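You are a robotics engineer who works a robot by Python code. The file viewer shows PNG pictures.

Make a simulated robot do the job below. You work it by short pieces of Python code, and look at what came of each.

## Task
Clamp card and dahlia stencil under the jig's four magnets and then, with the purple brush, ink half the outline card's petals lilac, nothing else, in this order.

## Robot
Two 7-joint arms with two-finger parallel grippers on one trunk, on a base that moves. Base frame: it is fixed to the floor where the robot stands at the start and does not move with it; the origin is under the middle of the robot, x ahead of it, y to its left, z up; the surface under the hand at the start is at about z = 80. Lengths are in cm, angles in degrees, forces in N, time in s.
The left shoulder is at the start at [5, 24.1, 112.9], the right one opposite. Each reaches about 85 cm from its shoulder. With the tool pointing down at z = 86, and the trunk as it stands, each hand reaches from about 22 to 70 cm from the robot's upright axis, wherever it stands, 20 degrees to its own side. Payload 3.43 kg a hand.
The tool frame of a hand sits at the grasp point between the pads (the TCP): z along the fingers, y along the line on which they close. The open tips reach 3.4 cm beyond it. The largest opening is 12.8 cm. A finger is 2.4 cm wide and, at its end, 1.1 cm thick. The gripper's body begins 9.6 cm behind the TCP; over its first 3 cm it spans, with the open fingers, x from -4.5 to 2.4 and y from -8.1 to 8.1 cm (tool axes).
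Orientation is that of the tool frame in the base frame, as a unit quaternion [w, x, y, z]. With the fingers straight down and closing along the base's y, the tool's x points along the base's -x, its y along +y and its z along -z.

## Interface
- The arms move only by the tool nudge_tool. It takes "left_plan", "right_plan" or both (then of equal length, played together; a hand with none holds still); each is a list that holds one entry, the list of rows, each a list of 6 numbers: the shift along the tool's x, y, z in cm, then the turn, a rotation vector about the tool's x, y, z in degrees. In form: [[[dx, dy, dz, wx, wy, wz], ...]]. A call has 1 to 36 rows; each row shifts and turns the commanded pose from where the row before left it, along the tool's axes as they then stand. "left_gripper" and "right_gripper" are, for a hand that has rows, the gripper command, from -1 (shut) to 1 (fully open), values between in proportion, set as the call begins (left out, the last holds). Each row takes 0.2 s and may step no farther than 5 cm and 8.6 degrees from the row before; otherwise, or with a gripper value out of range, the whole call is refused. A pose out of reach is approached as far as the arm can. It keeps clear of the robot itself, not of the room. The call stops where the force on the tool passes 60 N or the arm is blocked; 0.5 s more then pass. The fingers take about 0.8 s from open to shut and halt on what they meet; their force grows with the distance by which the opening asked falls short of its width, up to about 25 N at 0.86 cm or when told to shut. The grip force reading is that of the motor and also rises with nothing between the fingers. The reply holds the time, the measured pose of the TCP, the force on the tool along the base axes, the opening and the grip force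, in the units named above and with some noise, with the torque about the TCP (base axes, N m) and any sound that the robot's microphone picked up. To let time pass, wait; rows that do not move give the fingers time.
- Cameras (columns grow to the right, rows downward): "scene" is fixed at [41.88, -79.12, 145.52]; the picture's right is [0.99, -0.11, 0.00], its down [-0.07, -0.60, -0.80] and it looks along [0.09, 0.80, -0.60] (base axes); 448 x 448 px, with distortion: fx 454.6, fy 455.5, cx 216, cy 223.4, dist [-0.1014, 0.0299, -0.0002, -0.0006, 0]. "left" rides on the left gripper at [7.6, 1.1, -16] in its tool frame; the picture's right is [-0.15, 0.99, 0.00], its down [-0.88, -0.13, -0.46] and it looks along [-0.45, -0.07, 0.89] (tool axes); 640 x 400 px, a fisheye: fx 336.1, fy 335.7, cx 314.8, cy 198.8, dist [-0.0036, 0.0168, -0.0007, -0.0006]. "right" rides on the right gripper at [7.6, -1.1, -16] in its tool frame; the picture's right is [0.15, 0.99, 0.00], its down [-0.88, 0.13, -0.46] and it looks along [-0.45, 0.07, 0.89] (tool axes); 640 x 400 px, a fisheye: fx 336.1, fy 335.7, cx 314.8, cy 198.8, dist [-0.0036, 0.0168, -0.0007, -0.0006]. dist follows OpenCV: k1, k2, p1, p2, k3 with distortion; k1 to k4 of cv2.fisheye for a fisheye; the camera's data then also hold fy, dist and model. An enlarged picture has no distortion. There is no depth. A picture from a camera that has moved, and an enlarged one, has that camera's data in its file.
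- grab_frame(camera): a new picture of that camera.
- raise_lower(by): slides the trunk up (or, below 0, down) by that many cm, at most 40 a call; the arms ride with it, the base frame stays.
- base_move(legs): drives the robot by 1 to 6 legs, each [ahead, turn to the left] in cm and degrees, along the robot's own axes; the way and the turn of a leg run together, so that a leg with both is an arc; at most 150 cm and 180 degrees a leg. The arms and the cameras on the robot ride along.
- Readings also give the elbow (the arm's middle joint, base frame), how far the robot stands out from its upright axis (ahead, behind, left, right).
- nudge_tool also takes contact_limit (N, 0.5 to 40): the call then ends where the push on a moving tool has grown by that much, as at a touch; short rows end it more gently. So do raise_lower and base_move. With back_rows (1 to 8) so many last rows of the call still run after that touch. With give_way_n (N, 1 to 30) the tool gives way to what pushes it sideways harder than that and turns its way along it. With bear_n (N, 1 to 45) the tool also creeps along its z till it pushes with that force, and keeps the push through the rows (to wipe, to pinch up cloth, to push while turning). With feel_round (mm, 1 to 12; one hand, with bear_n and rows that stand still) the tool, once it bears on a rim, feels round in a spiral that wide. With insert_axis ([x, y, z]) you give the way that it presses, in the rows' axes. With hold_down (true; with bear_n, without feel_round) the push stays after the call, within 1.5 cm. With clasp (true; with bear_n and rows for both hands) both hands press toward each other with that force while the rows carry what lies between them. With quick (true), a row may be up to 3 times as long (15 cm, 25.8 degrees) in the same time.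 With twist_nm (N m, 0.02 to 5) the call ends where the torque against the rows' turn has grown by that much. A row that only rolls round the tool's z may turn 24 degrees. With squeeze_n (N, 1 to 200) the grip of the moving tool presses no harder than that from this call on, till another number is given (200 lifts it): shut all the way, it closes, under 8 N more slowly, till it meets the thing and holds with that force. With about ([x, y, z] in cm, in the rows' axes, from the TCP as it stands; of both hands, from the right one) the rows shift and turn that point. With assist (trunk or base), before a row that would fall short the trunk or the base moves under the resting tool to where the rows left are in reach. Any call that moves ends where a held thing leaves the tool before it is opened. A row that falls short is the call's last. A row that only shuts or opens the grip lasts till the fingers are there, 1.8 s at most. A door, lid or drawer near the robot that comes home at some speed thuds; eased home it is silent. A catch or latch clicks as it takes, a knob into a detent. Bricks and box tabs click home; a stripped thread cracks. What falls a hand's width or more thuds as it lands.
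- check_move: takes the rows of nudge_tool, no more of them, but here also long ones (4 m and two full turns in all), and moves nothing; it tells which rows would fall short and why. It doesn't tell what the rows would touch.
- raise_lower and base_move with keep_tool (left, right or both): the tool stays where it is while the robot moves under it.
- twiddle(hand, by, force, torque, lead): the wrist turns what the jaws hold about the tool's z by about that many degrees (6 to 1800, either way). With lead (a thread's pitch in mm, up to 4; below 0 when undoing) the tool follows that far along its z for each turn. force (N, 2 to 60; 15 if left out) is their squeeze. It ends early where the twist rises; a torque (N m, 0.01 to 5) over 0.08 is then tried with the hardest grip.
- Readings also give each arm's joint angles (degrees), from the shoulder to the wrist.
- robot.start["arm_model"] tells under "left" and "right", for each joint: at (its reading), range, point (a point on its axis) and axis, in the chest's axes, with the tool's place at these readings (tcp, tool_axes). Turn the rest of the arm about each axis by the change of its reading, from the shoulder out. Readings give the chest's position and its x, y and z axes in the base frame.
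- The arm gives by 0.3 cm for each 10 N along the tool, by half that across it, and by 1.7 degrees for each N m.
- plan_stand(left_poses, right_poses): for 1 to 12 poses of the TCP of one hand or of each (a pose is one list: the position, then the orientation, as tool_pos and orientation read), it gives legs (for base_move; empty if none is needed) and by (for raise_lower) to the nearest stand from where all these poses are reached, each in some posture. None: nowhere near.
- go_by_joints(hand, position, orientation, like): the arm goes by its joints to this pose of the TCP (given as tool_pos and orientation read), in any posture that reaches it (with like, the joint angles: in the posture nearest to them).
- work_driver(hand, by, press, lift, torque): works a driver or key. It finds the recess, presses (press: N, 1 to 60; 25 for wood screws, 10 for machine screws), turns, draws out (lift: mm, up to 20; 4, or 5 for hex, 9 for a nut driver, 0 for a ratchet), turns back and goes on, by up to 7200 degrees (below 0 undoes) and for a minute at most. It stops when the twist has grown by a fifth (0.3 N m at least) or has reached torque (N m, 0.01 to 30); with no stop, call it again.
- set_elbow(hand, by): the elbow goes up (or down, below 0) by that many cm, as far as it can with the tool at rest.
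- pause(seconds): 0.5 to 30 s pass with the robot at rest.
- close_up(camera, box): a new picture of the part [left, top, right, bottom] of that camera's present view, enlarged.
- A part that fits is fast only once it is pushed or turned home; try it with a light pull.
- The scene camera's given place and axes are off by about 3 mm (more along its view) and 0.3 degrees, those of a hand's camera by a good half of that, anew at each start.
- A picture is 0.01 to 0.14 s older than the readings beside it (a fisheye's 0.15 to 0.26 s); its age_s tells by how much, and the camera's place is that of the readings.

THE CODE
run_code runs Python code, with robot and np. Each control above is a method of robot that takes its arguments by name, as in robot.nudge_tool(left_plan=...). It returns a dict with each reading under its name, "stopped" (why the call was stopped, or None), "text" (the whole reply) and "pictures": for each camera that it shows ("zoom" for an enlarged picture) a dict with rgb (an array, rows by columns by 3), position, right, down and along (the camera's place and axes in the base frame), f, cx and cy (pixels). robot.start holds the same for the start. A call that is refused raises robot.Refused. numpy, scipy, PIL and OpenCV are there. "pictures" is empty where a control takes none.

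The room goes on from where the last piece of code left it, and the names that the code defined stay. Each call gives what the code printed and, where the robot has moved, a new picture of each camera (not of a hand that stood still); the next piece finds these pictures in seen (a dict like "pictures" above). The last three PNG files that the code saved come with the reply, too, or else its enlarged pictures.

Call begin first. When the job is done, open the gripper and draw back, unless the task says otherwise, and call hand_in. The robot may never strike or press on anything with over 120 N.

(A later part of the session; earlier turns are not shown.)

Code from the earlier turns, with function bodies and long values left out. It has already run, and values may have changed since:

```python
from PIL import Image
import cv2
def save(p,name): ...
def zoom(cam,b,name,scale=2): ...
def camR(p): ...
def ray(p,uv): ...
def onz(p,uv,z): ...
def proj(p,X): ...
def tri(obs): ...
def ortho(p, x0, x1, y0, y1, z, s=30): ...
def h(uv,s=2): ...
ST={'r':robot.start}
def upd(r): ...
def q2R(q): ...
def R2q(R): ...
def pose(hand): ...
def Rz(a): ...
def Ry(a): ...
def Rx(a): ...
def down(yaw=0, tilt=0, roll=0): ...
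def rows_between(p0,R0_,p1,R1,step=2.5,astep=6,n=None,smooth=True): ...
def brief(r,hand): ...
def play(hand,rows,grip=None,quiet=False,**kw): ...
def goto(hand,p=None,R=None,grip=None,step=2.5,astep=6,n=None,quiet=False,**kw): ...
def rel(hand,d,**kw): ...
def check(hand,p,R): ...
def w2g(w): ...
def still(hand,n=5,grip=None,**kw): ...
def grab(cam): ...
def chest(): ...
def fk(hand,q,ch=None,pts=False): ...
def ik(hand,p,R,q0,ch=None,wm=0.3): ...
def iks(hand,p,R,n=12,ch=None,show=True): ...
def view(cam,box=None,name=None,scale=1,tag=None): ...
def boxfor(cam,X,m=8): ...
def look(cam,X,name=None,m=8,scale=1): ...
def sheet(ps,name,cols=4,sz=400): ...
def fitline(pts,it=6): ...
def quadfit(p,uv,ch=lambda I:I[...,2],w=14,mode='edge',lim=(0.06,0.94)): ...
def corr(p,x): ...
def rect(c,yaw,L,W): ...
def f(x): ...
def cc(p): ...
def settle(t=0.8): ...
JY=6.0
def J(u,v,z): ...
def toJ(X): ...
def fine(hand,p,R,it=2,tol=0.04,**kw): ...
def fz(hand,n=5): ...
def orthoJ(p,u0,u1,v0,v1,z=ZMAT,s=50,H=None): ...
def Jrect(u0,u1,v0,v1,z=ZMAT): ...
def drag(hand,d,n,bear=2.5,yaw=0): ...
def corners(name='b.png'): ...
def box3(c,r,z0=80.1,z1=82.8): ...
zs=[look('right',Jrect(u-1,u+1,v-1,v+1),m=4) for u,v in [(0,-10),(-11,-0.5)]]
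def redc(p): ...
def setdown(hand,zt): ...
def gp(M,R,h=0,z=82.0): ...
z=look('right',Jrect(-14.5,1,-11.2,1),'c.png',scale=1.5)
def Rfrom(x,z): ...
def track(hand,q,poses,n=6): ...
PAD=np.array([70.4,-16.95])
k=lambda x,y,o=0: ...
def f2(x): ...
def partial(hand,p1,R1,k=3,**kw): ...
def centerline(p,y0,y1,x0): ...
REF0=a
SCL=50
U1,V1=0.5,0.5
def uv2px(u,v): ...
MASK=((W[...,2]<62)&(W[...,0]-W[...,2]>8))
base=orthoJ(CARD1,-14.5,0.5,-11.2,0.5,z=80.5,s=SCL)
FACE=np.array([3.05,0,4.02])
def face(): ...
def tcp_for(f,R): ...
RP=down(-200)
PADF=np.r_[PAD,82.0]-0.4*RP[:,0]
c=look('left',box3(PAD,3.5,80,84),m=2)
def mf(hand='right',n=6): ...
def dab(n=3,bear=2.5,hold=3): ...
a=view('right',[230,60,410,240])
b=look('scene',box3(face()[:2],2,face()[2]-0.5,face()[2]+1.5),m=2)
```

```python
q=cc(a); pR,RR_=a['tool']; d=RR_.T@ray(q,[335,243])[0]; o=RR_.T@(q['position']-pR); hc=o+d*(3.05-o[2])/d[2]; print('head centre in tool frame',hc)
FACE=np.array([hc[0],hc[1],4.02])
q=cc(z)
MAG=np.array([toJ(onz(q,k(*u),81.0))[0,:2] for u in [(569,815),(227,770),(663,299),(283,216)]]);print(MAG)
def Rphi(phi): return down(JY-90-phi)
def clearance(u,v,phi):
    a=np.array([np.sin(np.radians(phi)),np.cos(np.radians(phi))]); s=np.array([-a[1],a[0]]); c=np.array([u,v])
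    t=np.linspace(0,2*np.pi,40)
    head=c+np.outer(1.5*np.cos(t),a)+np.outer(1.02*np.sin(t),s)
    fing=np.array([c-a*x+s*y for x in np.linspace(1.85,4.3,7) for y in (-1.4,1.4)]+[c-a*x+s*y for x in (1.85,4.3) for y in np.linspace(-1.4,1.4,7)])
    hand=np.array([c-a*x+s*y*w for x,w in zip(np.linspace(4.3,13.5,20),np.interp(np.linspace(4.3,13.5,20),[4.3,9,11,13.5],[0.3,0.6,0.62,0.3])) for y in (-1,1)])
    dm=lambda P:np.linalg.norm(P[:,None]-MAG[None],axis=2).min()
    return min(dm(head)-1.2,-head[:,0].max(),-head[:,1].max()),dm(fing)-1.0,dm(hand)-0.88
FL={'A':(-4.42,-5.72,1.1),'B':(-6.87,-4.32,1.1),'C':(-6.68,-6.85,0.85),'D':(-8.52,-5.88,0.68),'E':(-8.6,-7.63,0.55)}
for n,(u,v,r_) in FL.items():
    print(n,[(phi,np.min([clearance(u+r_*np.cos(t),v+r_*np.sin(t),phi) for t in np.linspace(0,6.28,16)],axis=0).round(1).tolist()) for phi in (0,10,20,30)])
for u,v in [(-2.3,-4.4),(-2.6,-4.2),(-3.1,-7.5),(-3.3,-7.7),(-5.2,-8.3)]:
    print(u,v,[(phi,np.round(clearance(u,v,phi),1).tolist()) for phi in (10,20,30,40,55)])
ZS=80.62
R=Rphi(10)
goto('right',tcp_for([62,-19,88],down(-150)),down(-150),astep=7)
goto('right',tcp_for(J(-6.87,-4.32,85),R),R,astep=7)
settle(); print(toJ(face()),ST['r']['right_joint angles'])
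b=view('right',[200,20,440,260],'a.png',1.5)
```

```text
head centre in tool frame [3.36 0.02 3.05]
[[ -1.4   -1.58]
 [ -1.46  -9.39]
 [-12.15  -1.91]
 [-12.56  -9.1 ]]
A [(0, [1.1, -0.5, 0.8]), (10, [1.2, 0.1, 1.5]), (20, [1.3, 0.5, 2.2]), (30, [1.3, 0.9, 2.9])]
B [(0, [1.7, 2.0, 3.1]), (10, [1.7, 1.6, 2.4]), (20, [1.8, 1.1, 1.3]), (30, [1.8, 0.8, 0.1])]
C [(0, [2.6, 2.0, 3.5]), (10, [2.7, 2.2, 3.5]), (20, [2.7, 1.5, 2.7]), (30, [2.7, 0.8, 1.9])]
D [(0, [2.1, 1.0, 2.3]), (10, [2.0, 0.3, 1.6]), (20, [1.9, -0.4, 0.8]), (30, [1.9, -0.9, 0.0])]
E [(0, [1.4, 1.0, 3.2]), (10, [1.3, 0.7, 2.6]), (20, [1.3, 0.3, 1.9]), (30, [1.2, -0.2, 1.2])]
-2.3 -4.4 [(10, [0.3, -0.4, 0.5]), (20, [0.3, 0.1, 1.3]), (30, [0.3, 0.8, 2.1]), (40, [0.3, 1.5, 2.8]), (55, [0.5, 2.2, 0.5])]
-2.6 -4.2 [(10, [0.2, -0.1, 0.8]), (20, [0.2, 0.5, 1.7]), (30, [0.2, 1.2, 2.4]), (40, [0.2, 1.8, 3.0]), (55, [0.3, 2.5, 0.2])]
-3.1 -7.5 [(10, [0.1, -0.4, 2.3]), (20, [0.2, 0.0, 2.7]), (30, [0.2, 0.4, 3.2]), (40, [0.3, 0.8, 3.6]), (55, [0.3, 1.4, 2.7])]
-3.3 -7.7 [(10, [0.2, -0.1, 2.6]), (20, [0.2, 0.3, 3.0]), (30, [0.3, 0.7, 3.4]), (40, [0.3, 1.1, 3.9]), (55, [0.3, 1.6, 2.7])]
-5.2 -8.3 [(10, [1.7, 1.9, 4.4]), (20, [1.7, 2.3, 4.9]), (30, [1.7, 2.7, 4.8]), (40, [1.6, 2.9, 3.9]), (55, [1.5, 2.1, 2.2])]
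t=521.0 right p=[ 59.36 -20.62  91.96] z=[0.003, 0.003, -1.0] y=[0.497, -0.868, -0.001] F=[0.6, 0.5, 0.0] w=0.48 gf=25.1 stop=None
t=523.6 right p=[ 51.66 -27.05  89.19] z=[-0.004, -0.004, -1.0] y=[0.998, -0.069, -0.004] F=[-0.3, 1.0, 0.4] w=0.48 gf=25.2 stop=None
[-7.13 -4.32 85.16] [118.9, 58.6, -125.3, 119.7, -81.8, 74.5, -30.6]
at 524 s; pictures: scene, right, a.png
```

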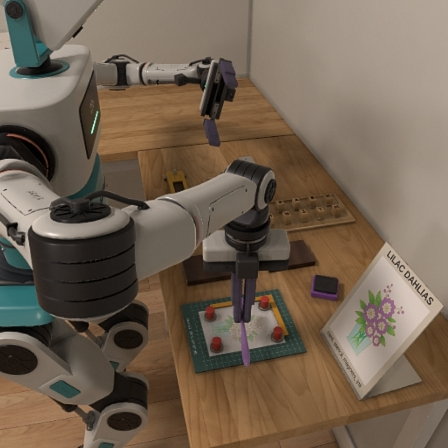

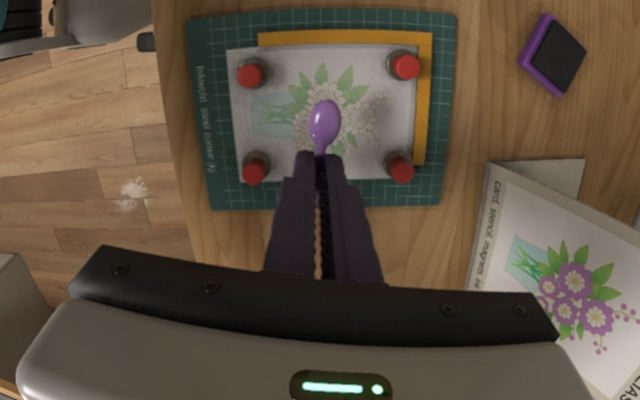

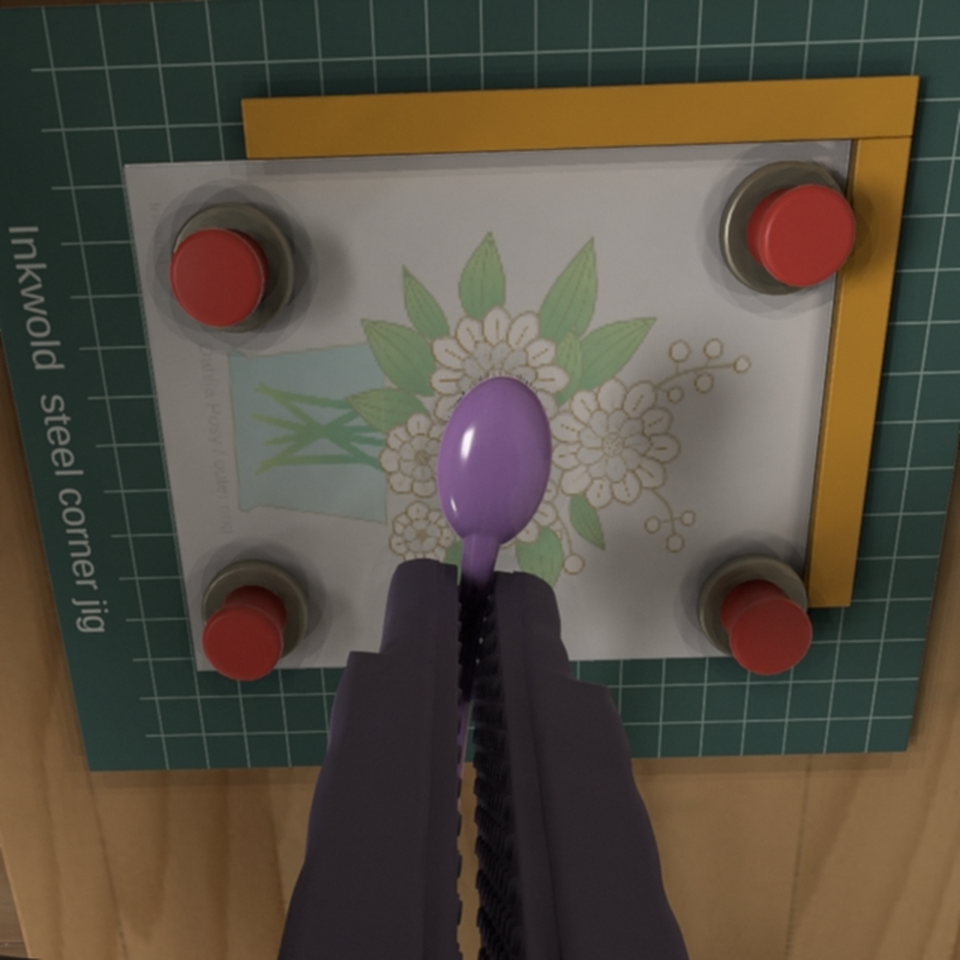

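```python
LOG=[]
def touch(u,v,phi,bear=2):
    R=Rphi(phi)
    if face()[2]>82.5 : goto('right',tcp_for(J(u,v,max(face()[2]-2,83.6)),R),R,quiet=True,step=1.5)
    goto('right',tcp_for(J(u,v,81.25),R),R,quiet=True,step=0.7)
    settle(0.5)
    dz=face()[2]-ZS-0.15
    goto('right',tcp_for(J(u,v,ZS+0.2),R),R,quiet=True,n=3)
    r=still('right',4,bear_n=bear,quiet=True); print('  touch',toJ(face()),r['right_force'],r['stopped'])
def stroke(pts,bear=2,verbose=True):
    # pts: jig (u,v) way points for the bristle face, one a row, from where it is now
    pts=np.array(pts,float)
    for i in range(0,len(pts),36):
        p0,R0_=pose('right'); cur=toJ(face())[:2] ; rows=[]
        seg=pts[i:i+36]
        for w in seg:
            dv=R0_.T@(Rz(JY)@np.r_[w-cur,0]); rows.append([float(dv[0]),float(dv[1]),0,0,0,0]); cur=w
        r=play('right',rows,bear_n=bear,quiet=True); LOG.append(seg)
        if verbose: print('  stroke',r['time_s'],toJ(face()),'aim',seg[-1],r['right_force'],r['stopped'])
        if r['stopped']: return r
    return r
def ring(u,v,r_,laps=2,n=12,t0=0):
    t=t0+np.arange(1,laps*n+1)*2*np.pi/n
    return np.c_[u+r_*np.cos(t),v+r_*np.sin(t)]
def lift(h_=3.5):
    play('right',[[0,0,-0.25,0,0,0]]*2+[[0,0,-(h_-0.5)/3,0,0,0]]*3,quiet=True)
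def inspect(name='a.png'):
    R=Rphi(2); goto('right',tcp_for(J(-6,-10.3,84.6),R),R,quiet=True); settle(0.7)
    p=look('right',Jrect(-9.6,-1.3,-8.9,-2.5),m=3)
    im=orthoJ(p,-10,-1,-9.2,-2.2,z=80.55,s=130); Image.fromarray(im).save(name); return p
u,v,r_=FL['B']
touch(u+1.0,v,2)
stroke(ring(u,v,1.0,2))
lift()
I1=inspect()
```

```text
touch [-6.01 -4.38 80.6 ] [-0.5, -0.8, 2.8] None
  stroke 534.5 [-5.89 -4.23 80.48] aim [-5.87 -4.32] [-0.7, -0.6, 2.1] None
at 538 s; pictures: scene, right, a.png
```

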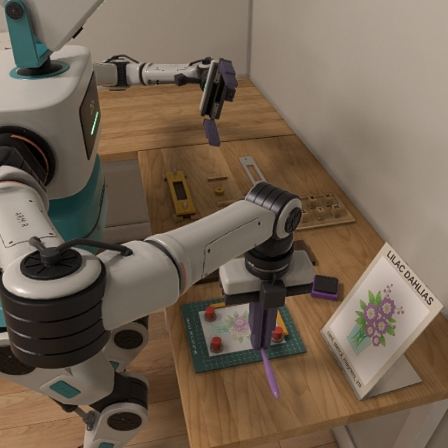

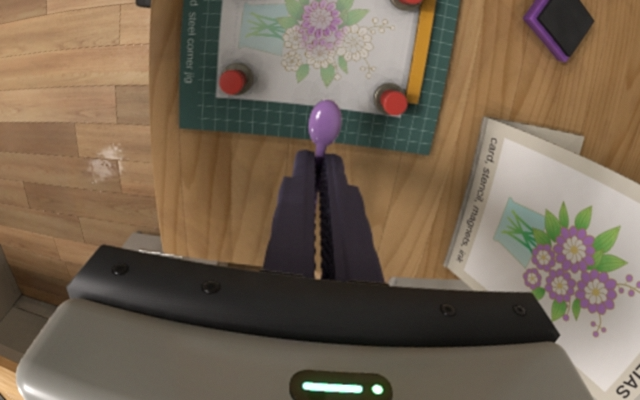

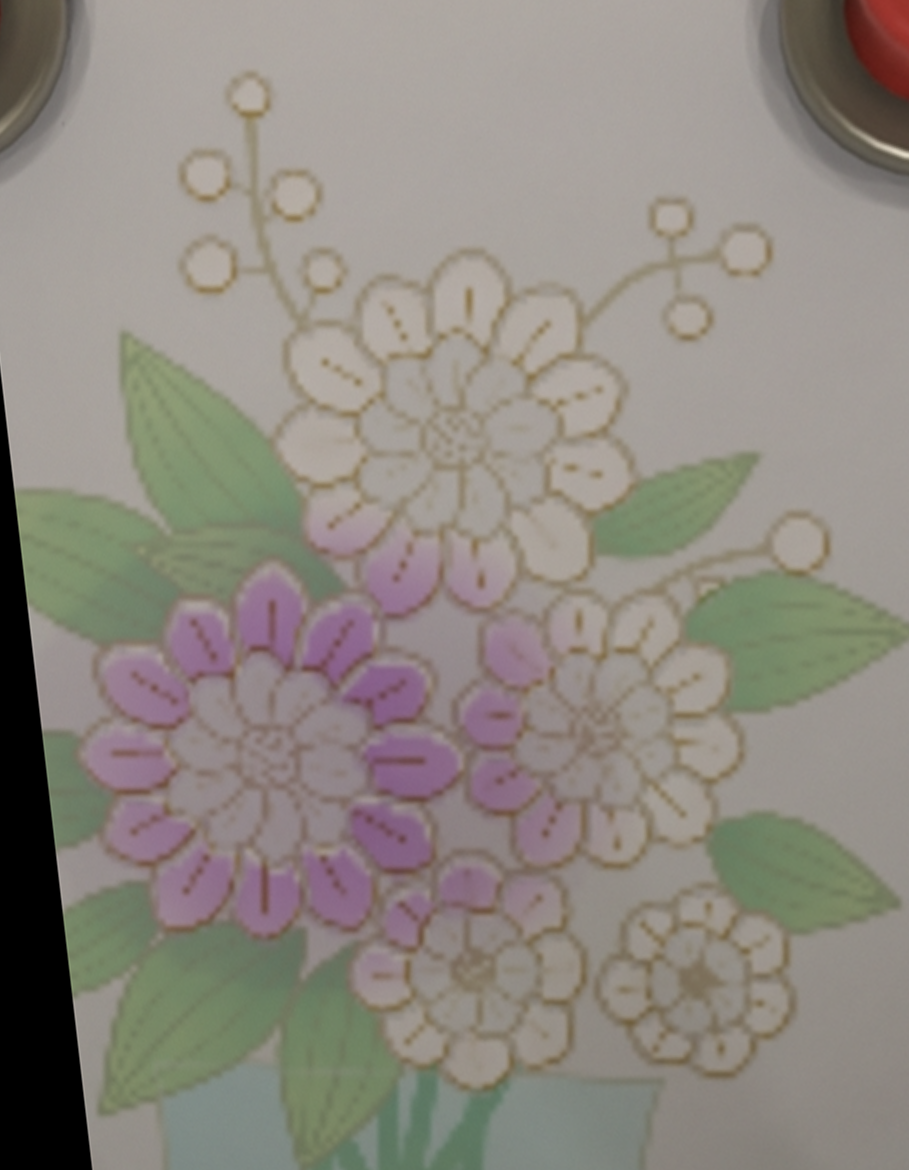

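```python
R=Rphi(2); goto('right',tcp_for(J(-6.5,-8.3,83.8),R),R,quiet=True); settle(0.7)
p1=look('right',Jrect(-8.6,-5.2,-6.2,-2.7),m=2)
p2=look('right',Jrect(-4.8,-1.4,-6.5,-3.2),m=2)
A=orthoJ(p1,-8.7,-5.1,-6.3,-2.7,z=80.55,s=220);B=orthoJ(p2,-4.9,-1.3,-6.7,-3.1,z=80.55,s=220)
Image.fromarray(np.hstack([A,B])).save('a.png')
zs=[look('right',Jrect(u-1,u+1,v-1,v+1),m=4) for u,v in [(0,-4),(0,-10.7),(-14,-1),(-14,-10.7)]]
sheet(zs,'b.png',2,600)
```

```text
Traceback (most recent call last):
  File "code81", line 6, in <module>
    Image.fromarray(np.hstack([A,B])).save('a.png')
                    ~~~~~~~~~^^^^^^^
ValueError: all the input array dimensions except for the concatenation axis must match exactly, but along dimension 0, the array at index 0 has size 791 and the array at index 1 has size 792
at 539 s; pictures: scene, right, 720_zoom.png, 722_zoom.png
```

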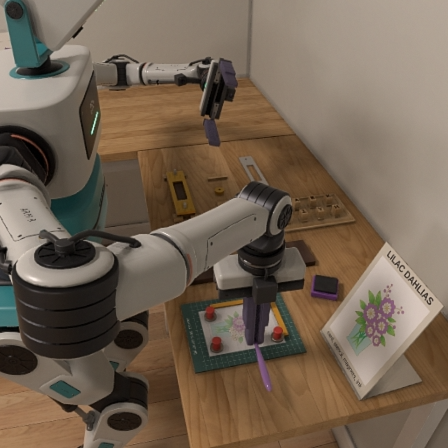

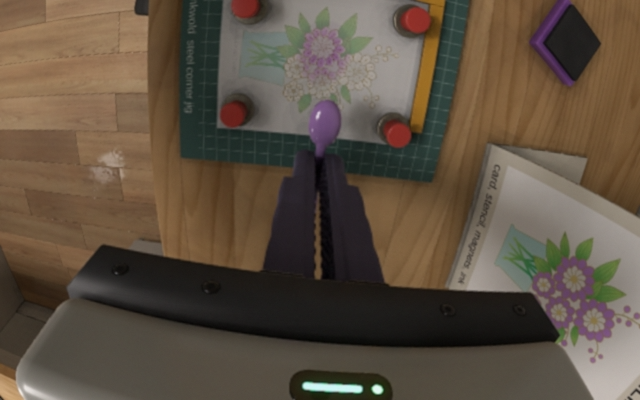

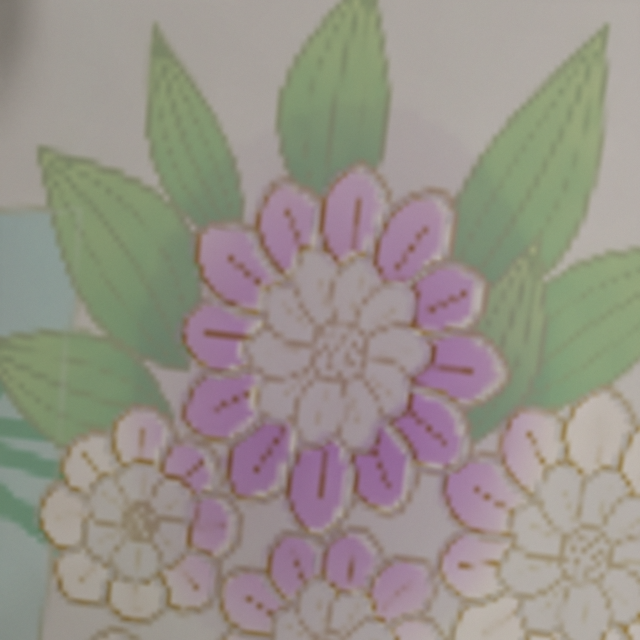

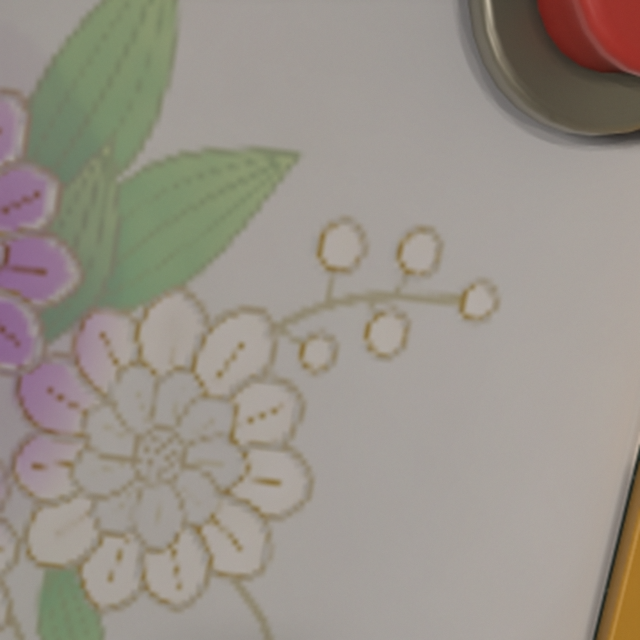

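```python
zs=[look('right',Jrect(u-0.8,u+0.8,v-0.8,v+0.8),m=4) for u,v in [(0,-5),(-14,-5),(-14,-10.7),(-7,-0.2)]]
def oj(p,u,v,r_=0.8,s=250): return cv2.resize(orthoJ(p,u-r_,u+r_,v-r_,v+r_,z=80.55,s=s),(400,400))
L=[(0,-5),(-14,-5),(-14,-10.7),(-2.6,-4.2)]
zs[3]=p2
top=np.hstack([oj(p,*c) for p,c in zip(zs,L)]); bot=np.hstack([oj(b,*c) for c in L])
Image.fromarray(np.clip(np.vstack([top,bot])*1.4,0,255).astype(np.uint8)).save('a.png')
```

```text
at 539 s; pictures: a.png
```

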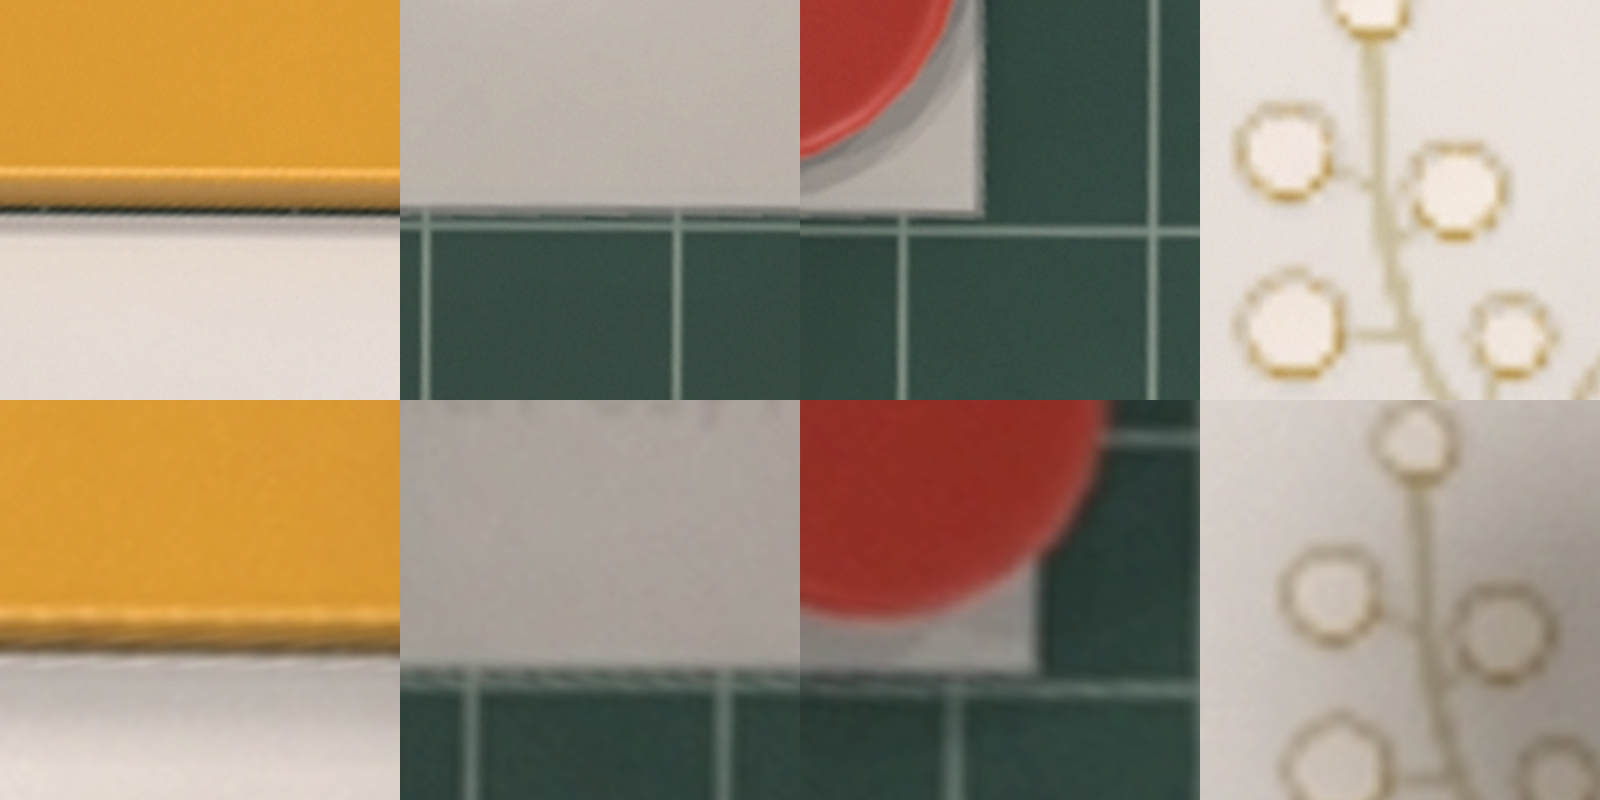

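```python
FACE=np.array([3.22,0.02,4.02])
ER=cv2.erode(MASK.astype(np.uint8),np.ones((5,5),np.uint8))>0
n,LAB,st,cen=cv2.connectedComponentsWithStats(cv2.erode(MASK.astype(np.uint8),np.ones((3,3),np.uint8)),connectivity=4)
CEN=np.c_[U1-(cen[:,1]+0.5)/SCL,V1-(cen[:,0]+0.5)/SCL]
def greenmap(I):
    I=I.astype(np.float32); return np.clip((I[...,1]-I[...,2])/(I[...,1]+1)-0.05,0,0.3)
GB0=greenmap(base)
def depth(p,name=None):
    I=orthoJ(p,-14.5,0.5,-11.2,0.5,z=80.55,s=SCL); g=greenmap(I)
    roi=(slice(190,520),slice(130,500))
    res=cv2.matchTemplate(g[175:535,115:515],GB0[roi],cv2.TM_CCOEFF_NORMED); _,sc,_,loc=cv2.minMaxLoc(res); dx,dy=loc[0]-15,loc[1]-15
    I=cv2.warpAffine(I,np.float32([[1,0,-dx],[0,1,-dy]]),(I.shape[1],I.shape[0])).astype(float)
    w=I[40:70,300:400].reshape(-1,3).mean(0)
    Dm=1-(I[...,1]/np.maximum((I[...,0]+I[...,2])/2,1))/(w[1]/((w[0]+w[2])/2))
    out={}
    for i in range(1,n):
        m=(LAB==i)[:I.shape[0],:I.shape[1]]
        if m.sum()>5: out[i]=float(np.median(Dm[m]))
    if name:
        vis=cv2.resize(np.clip(I[90:520,140:480]*1.3,0,255).astype(np.uint8),None,fx=2.6,fy=2.6,interpolation=cv2.INTER_CUBIC)
        for i,d in out.items(): cv2.putText(vis,f'{d*100:.0f}',(int((cen[i,0]-140)*2.6)-9,int((cen[i,1]-90)*2.6)+5),0,0.5,(0,0,0),1,cv2.LINE_AA)
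        Image.fromarray(vis).save(name)
    v=np.array(list(out.values())); print('shift',dx,dy,round(sc,2),'n',len(v),'min/median/max',v.min().round(2),np.median(v).round(2),v.max().round(2))
    return out
def inspect(name='a.png'):
    R=Rphi(2); goto('right',tcp_for(J(-5.8,-10.0,86),R),R,quiet=True); settle(0.7)
    p=look('right',Jrect(-10.3,-0.5,-9.6,-1.8),m=2); return p,depth(p,name)
u,v,r_=FL['C']; touch(u+0.75,v,2)
stroke(np.r_[ring(u,v,0.75,2,10),[(-6.6,-6.6),(-7.3,-6.3),(-7.9,-5.9)],ring(-8.52,-5.88,0.6,2,8),[(-8.0,-6.5),(-8.05,-7.1),(-8.1,-7.63)],ring(-8.6,-7.63,0.5,2,8)])
lift()
I2,D2=inspect()
sp=view('right',[520,215,640,335],'b.png'); I=np.asarray(sp['rgb']).astype(float)
pm=(I[...,2]>1.25*I[...,1])&(I[...,0]>1.2*I[...,1]); wm=(np.abs(I[...,0]-I[...,2])<14)&(np.abs(I[...,1]-I[...,2])<12)&(I[...,1]>120)
pp=np.median(I[pm],0);ww=np.median(I[wm],0);print('sample',pp,ww,1-(pp[1]/((pp[0]+pp[2])/2))/(ww[1]/((ww[0]+ww[2])/2)))
```

```text
touch [-5.89 -7.02 80.55] [0.5, -1.3, 2.5] None
  stroke 551.6 [-9.   -6.22 80.6 ] aim [-8.94 -6.3 ] [1.1, -0.3, 2.5] None
  stroke 556.3 [-8.02 -7.55 80.57] aim [-8.1  -7.63] [-0.4, -1.4, 2.6] None
shift 0 2 0.88 n 57 min/median/max -0.01 0.22 0.37
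sample [109.  74. 109.] [172. 166. 159.] 0.32314579418591804
at 559 s; pictures: scene, right, a.png, b.png
```

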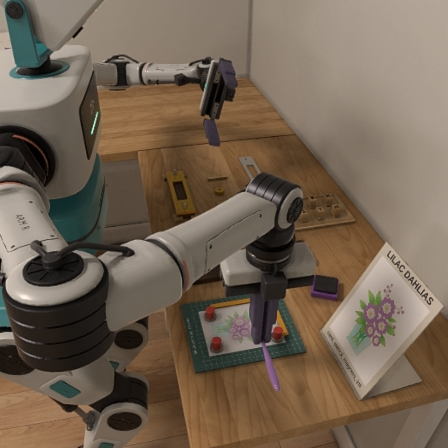

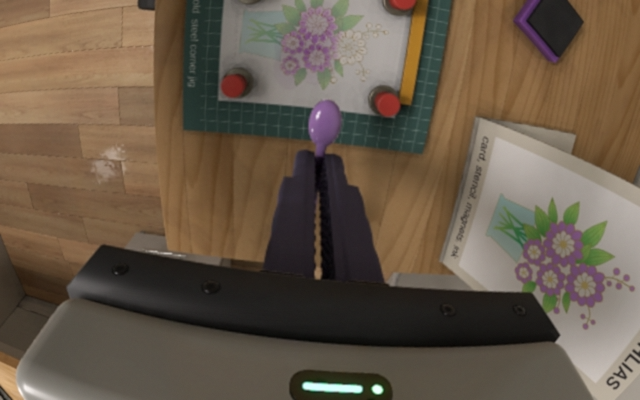

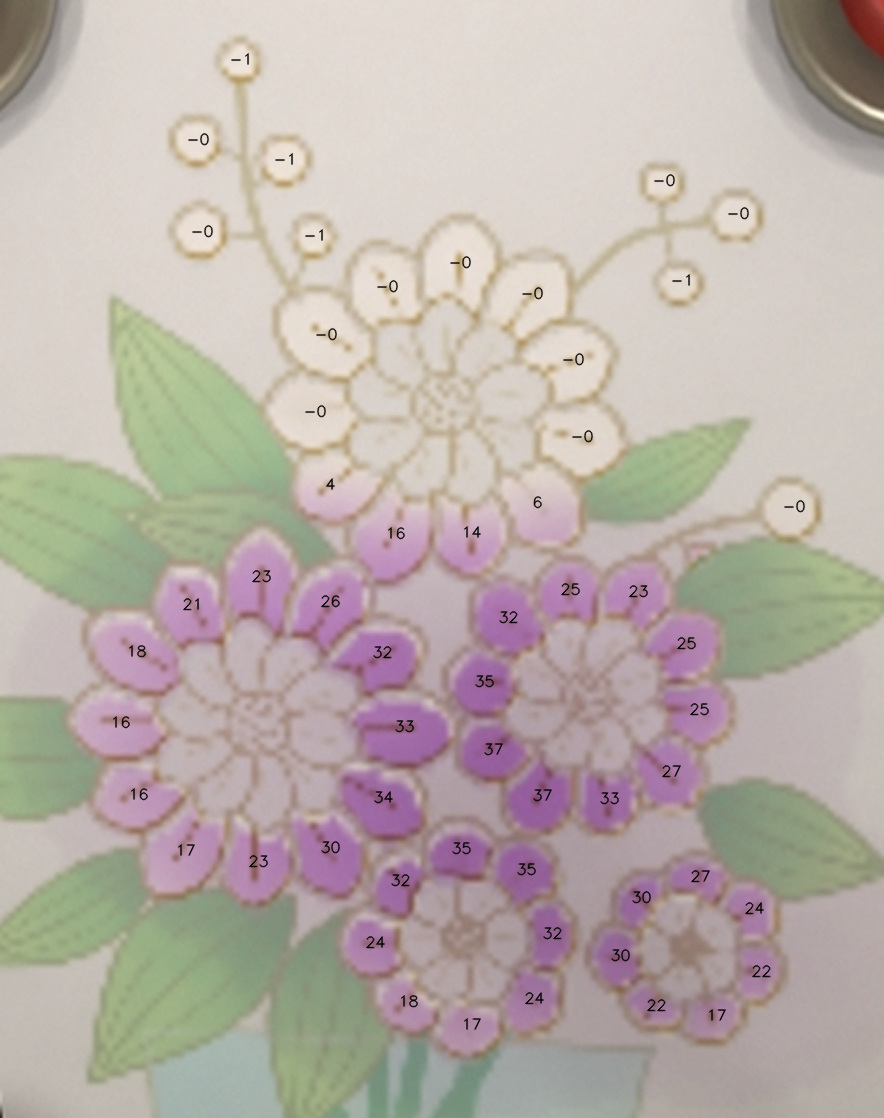

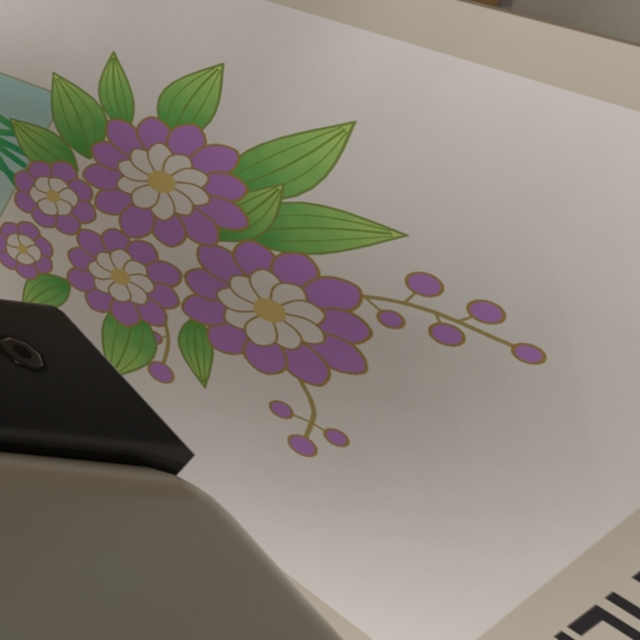

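```python
def regcheck(name='a.png'):
    R=Rphi(2); goto('right',tcp_for(J(-6.5,-10.6,83.8),R),R,quiet=True); settle(0.7)
    L=[(0,-5),(-14,-5),(-14,-10.7),(-7,-10.7),(-8.3,-5.9),(-8.4,-7.6),(-2.6,-4.2),(-3.0,-7.6)]
    ims=[]
    for c in L:
        if c==(-7,-10.7): c=(-0.2,-10.7)
        p=look('right',Jrect(c[0]-0.9,c[0]+0.9,c[1]-0.9,c[1]+0.9),m=4); ims.append(oj(p,*c,r_=0.9))
    Image.fromarray(np.clip(np.vstack([np.hstack(ims[:4]),np.hstack(ims[4:])])*1.4,0,255).astype(np.uint8)).save(name)
    print('camera',toJ(cc(p)['position']))
regcheck()
```

```text
camera [ -7.6   -6.27 104.24]
at 561 s; pictures: scene, right, a.png
```

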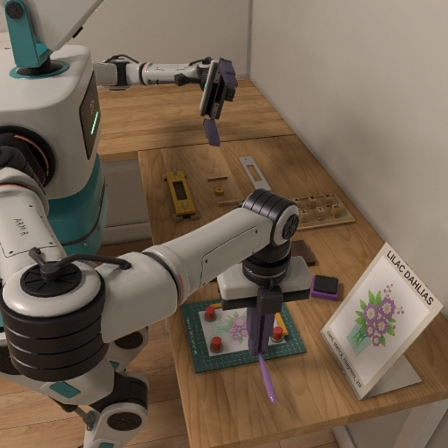

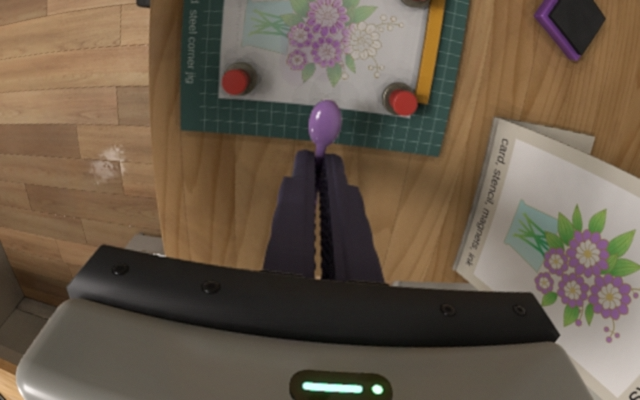

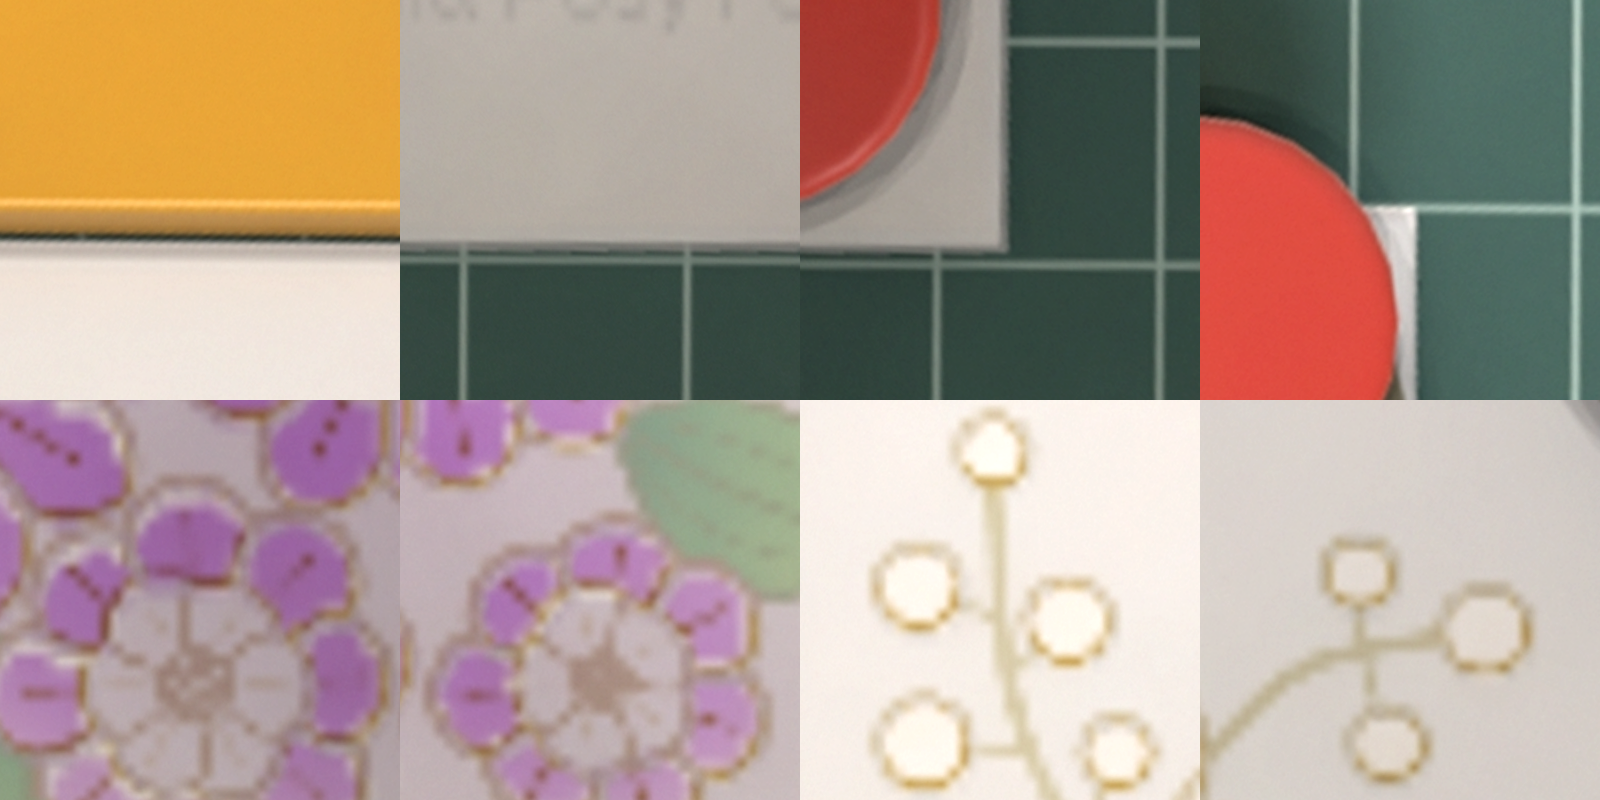

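```python
PHI=35
u,v,r_=FL['A']
P1=np.r_[ring(u,v,0.95,2,12),[(-3.2,-5.3),(-2.9,-4.9)],ring(-2.7,-4.55,0.3,3,6),[(-2.9,-5.0),(-3.1,-5.5),(-3.25,-6.0),(-3.3,-6.5),(-3.3,-7.0)],ring(-3.45,-7.45,0.25,3,6),[(-3.8,-7.7),(-4.3,-7.9),(-4.8,-8.0)],ring(-5.2,-8.1,0.3,3,6)]
print(np.min([clearance(*w,PHI) for w in P1],axis=0))
goto('right',tcp_for(J(-4,-6.5,84.5),Rphi(PHI)),Rphi(PHI),quiet=True)
touch(u+0.95,v,PHI)
stroke(P1)
lift()
I3,D3=inspect()
```

```text
[0.27 0.7  2.4 ]
  touch [-3.3  -5.46 80.66] [-0.4, -1.0, 0.8] None
  stroke 574.6 [-2.79 -4.84 80.66] aim [-2.85 -4.81] [-1.2, -0.2, 3.9] None
  stroke 582.2 [-5.38 -7.88 80.58] aim [-5.35 -7.84] [1.4, 0.4, 2.9] None
  stroke 585.9 [-5.05 -8.09 80.63] aim [-4.9 -8.1] [0.1, -0.5, 3.1] None
shift -2 6 0.88 n 57 min/median/max 0.05 0.25 0.37
at 590 s; pictures: scene, right, a.png
```

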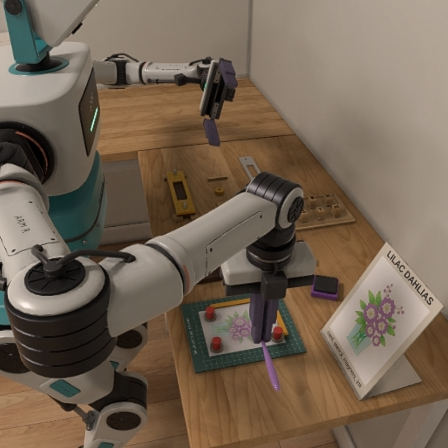

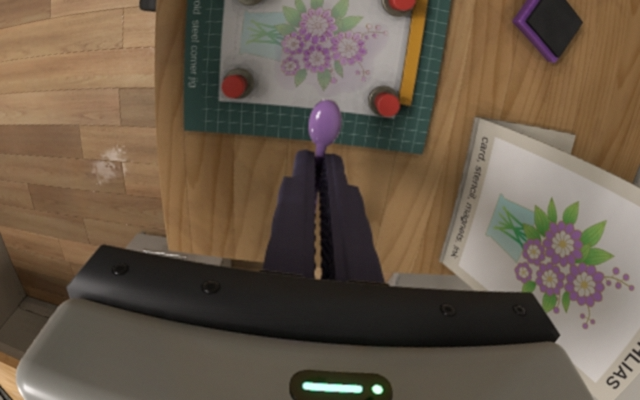

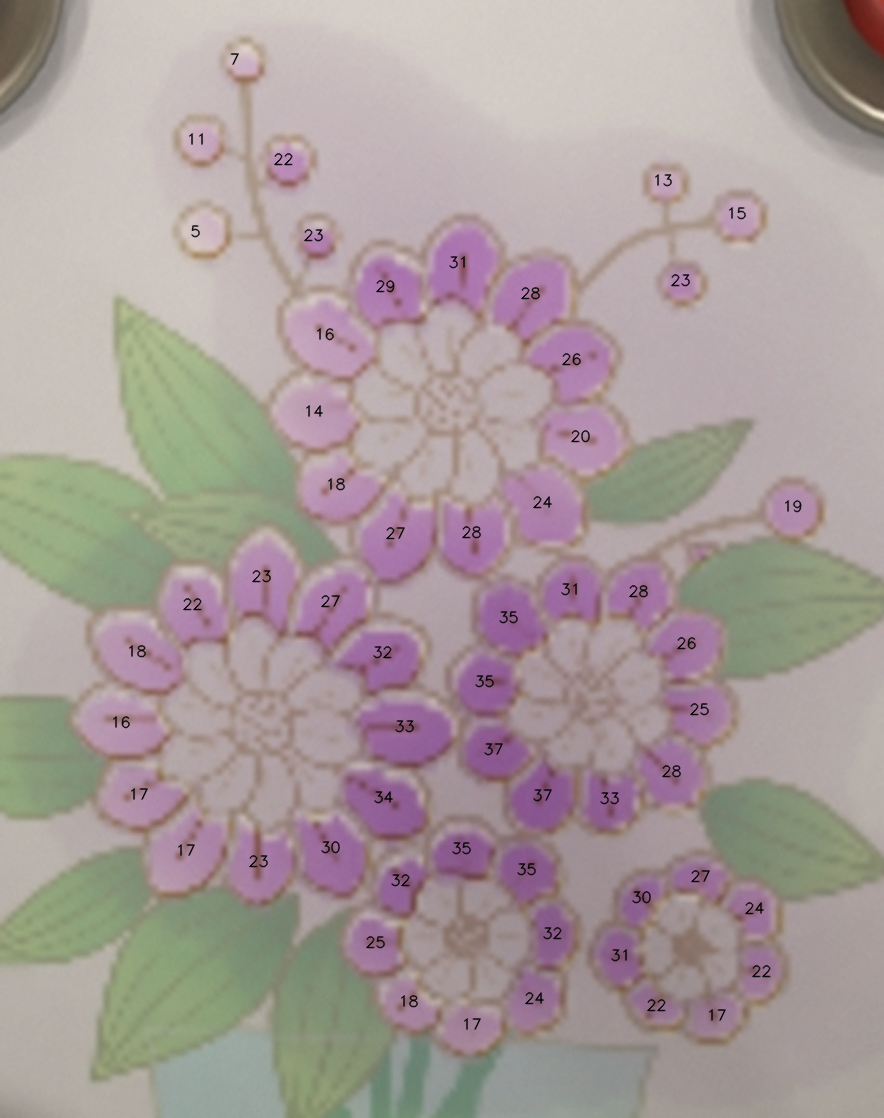

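```python
def reink(n_=2):
    f=face()
    if f[2]<85.5: rel('right',[0,0,86-f[2]],quiet=True)
    goto('right',tcp_for([62,-19,87],down(-150)),down(-150),astep=7,quiet=True)
    goto('right',tcp_for(PADF+[0.1,0,3],RP),RP,astep=7,quiet=True)
    goto('right',tcp_for(PADF+[0.1,0,0.9],RP),RP,step=0.7,quiet=True); settle(0.5)
    goto('right',tcp_for(PADF+[0.1,0,0.35],RP),RP,n=3,quiet=True)
    dab(n_,hold=4)
    rel('right',[0,0,3.5],step=1,quiet=True)
    goto('right',tcp_for([62,-19,87],down(-150)),down(-150),astep=7,quiet=True)
def resample(P,step=0.45):
    P=np.array(P,float); d=np.r_[0,np.cumsum(np.linalg.norm(np.diff(P,axis=0),axis=1))]; t=np.linspace(0,d[-1],int(np.ceil(d[-1]/step))+1)
    return np.c_[np.interp(t,d,P[:,0]),np.interp(t,d,P[:,1])]
arcB=[(-5.7,-3.6),(-6.2,-3.05),(-6.9,-2.85),(-7.6,-3.0),(-8.15,-3.5)]
low=[(-8.7,-4.2),(-9.35,-4.9),(-9.6,-5.7),(-9.6,-6.6),(-9.5,-7.4),(-9.15,-8.0),(-8.5,-8.35)]
P2=resample(arcB+arcB[::-1][1:]+arcB[1:]+low+low[::-1][1:-1]+low[2:]+[(-7.6,-8.3),(-6.8,-8.2)])
print(len(P2),np.min([clearance(*w,0) for w in P2],axis=0))
reink(2)
goto('right',tcp_for(J(*P2[0],85),Rphi(0)),Rphi(0),astep=7,quiet=True)
touch(*P2[0],0)
stroke(P2[1:])
lift()
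I4,D4=inspect()
```

```text
55 [1.18 0.56 1.93]
  dab [ 70.03 -16.92  82.17] [-0.3, -1.0, 3.3] None
  dab [ 70.1  -16.91  82.2 ] [-0.5, -0.8, 4.0] None
  touch [-5.93 -3.58 80.54] [0.1, -1.1, 1.1] None
  stroke 621.5 [-9.53 -7.14 80.59] aim [-9.52 -7.26] [0.1, -0.3, 2.3] None
  stroke 625.5 [-6.6  -8.16 80.67] aim [-6.8 -8.2] [0.0, -0.6, 2.1] None
shift -6 2 0.85 n 57 min/median/max 0.05 0.31 0.38
at 628 s; pictures: scene, a.png
```

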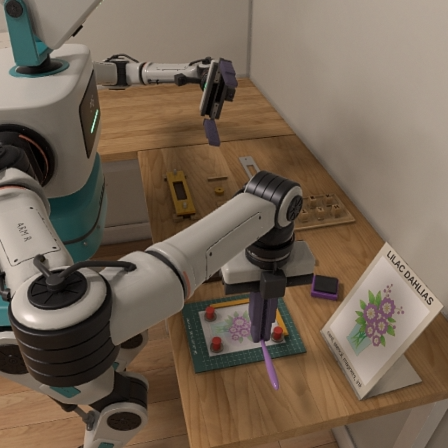

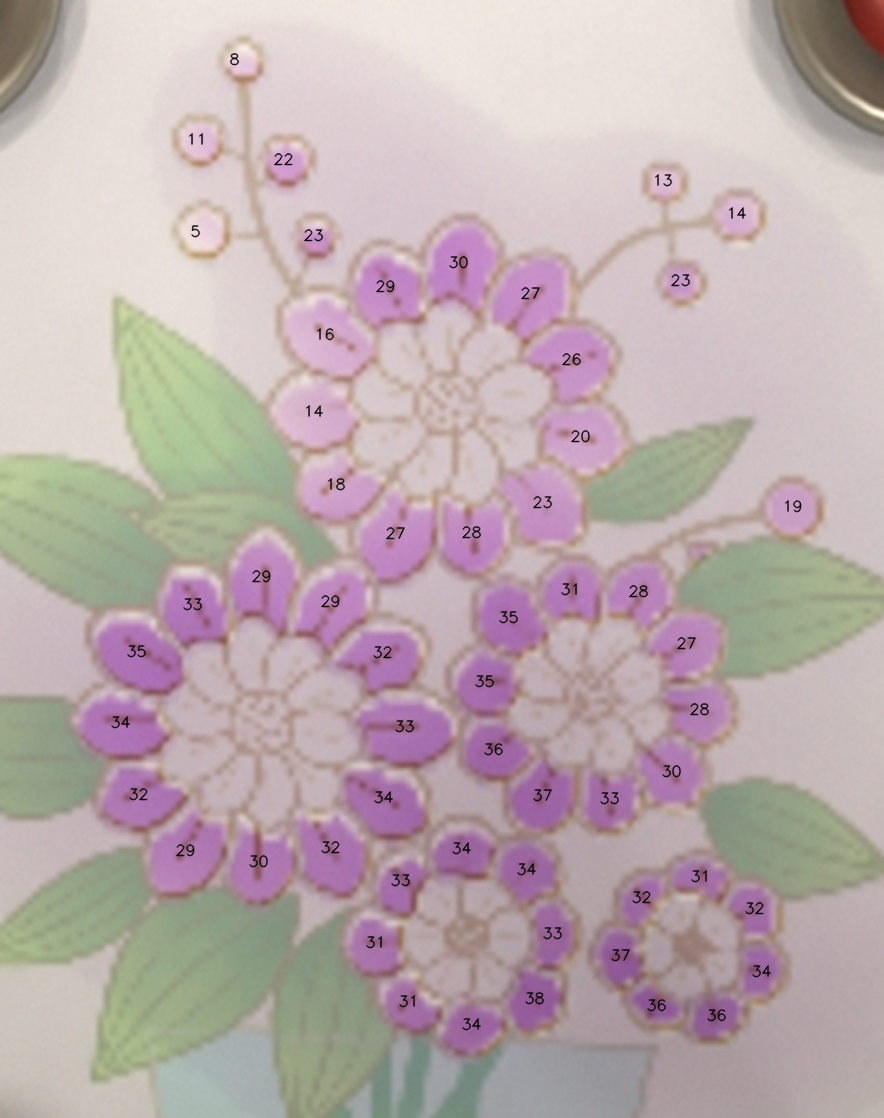

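```python
PHI=80
lane=[(-4.7,-4.55),(-3.8,-4.3),(-2.9,-3.95),(-2.4,-4.05),(-2.0,-4.2)]
P3=resample(lane+lane[::-1][1:]+lane[1:]+[(-2.4,-4.1),(-2.9,-3.9),(-2.4,-4.1),(-2.0,-4.2),(-2.5,-4.1),(-3.0,-3.9),(-3.8,-4.3),(-4.9,-4.7)],0.4)
print(len(P3),np.min([clearance(*w,PHI) for w in P3],axis=0))
goto('right',tcp_for(J(*P3[0],85),Rphi(PHI)),Rphi(PHI),astep=7,quiet=True)
touch(*P3[0],PHI)
stroke(P3[1:22]);stroke(P3[22:])
lift()
PHI=55
lane=[(-4.7,-6.9),(-4.0,-7.2),(-3.15,-7.5),(-3.6,-7.85),(-4.4,-8.2),(-5.1,-8.4),(-5.8,-8.0),(-5.0,-7.2)]
P4=resample(lane+lane[:3]+[(-3.6,-7.8),(-3.15,-7.5),(-3.6,-7.85),(-4.4,-8.2),(-5.1,-8.4)],0.4)
print(len(P4),np.min([clearance(*w,PHI) for w in P4],axis=0))
goto('right',tcp_for(J(*P4[0],84.2),Rphi(PHI)),Rphi(PHI),astep=7,quiet=True)
touch(*P4[0],PHI)
stroke(P4[1:18]);stroke(P4[18:])
lift()
I5,D5=inspect()
```

```text
35 [0.33 2.12 1.53]
  touch [-4.77 -4.54 80.53] [0.1, -0.4, 1.5] None
  stroke 641.0 [-2.18 -4.19 80.56] aim [-2.15 -4.15] [-0.8, -0.6, 3.2] None
  stroke 643.9 [-4.9  -4.65 80.58] aim [-4.9 -4.7] [-0.5, 0.8, 1.0] None
29 [0.32 1.49 1.31]
  touch [-4.8  -6.99 80.67] [0.6, -0.6, 1.0] None
  stroke 655.2 [-4.26 -7.   80.47] aim [-4.19 -7.12] [-0.4, -0.1, 2.5] None
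  stroke 657.9 [-5.09 -8.52 80.58] aim [-5.1 -8.4] [0.3, 0.7, 3.1] None
shift -9 6 0.85 n 57 min/median/max 0.16 0.32 0.39
at 662 s; pictures: scene, a.png
```

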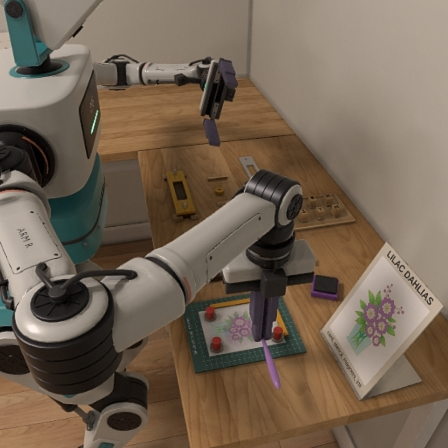

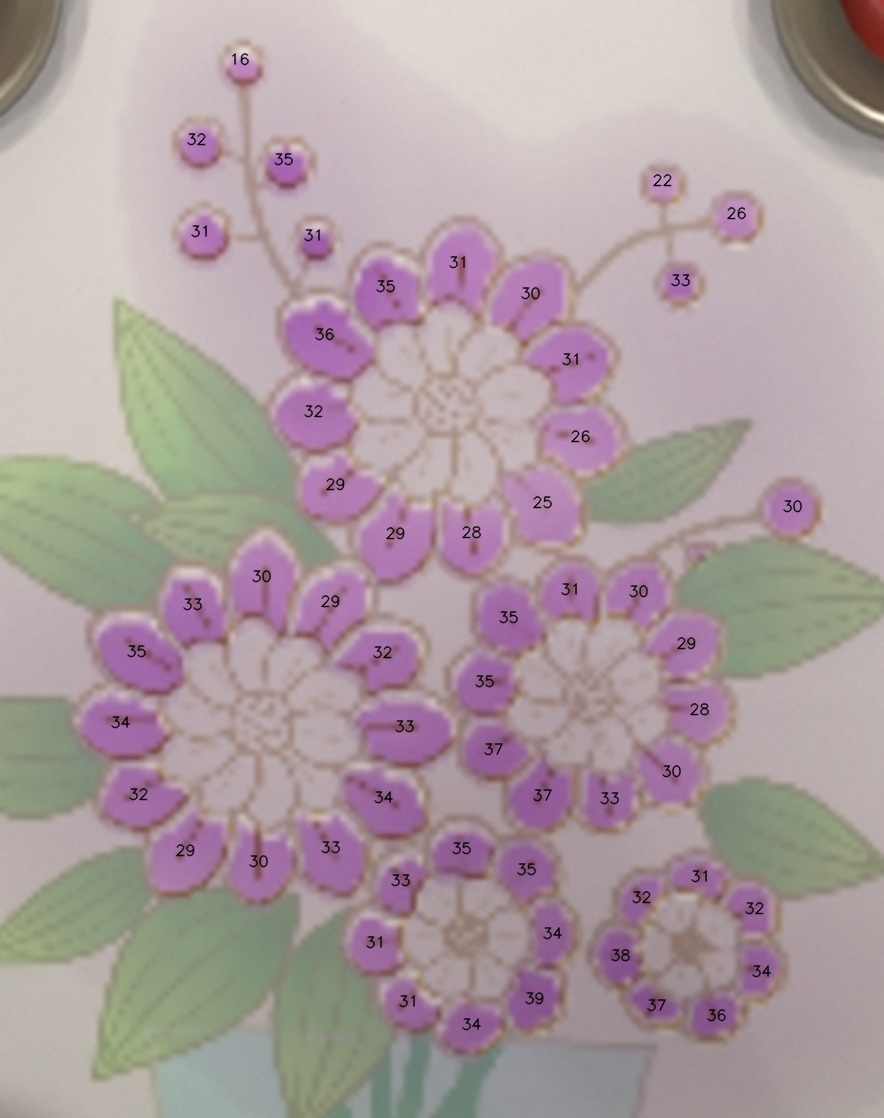

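```python
regcheck('a.png')
p=look('right',Jrect(-9.6,-1.3,-8.9,-2.5),m=3)
pa=look('right',Jrect(-5.8,-1.4,-7.2,-3.4),m=2); pb2=look('right',Jrect(-9.5,-5.3,-6.8,-2.7),m=2)
A=cv2.resize(orthoJ(pa,-5.8,-1.4,-7.5,-3.1,z=80.55,s=200),(880,880));B=cv2.resize(orthoJ(pb2,-9.6,-5.2,-7.0,-2.6,z=80.55,s=200),(880,880))
Image.fromarray(np.clip(np.hstack([A,B])*1.25,0,255).astype(np.uint8)).save('b.png')
```

```text
camera [ -7.68  -6.23 104.03]
at 664 s; pictures: scene, right, a.png, b.png
```

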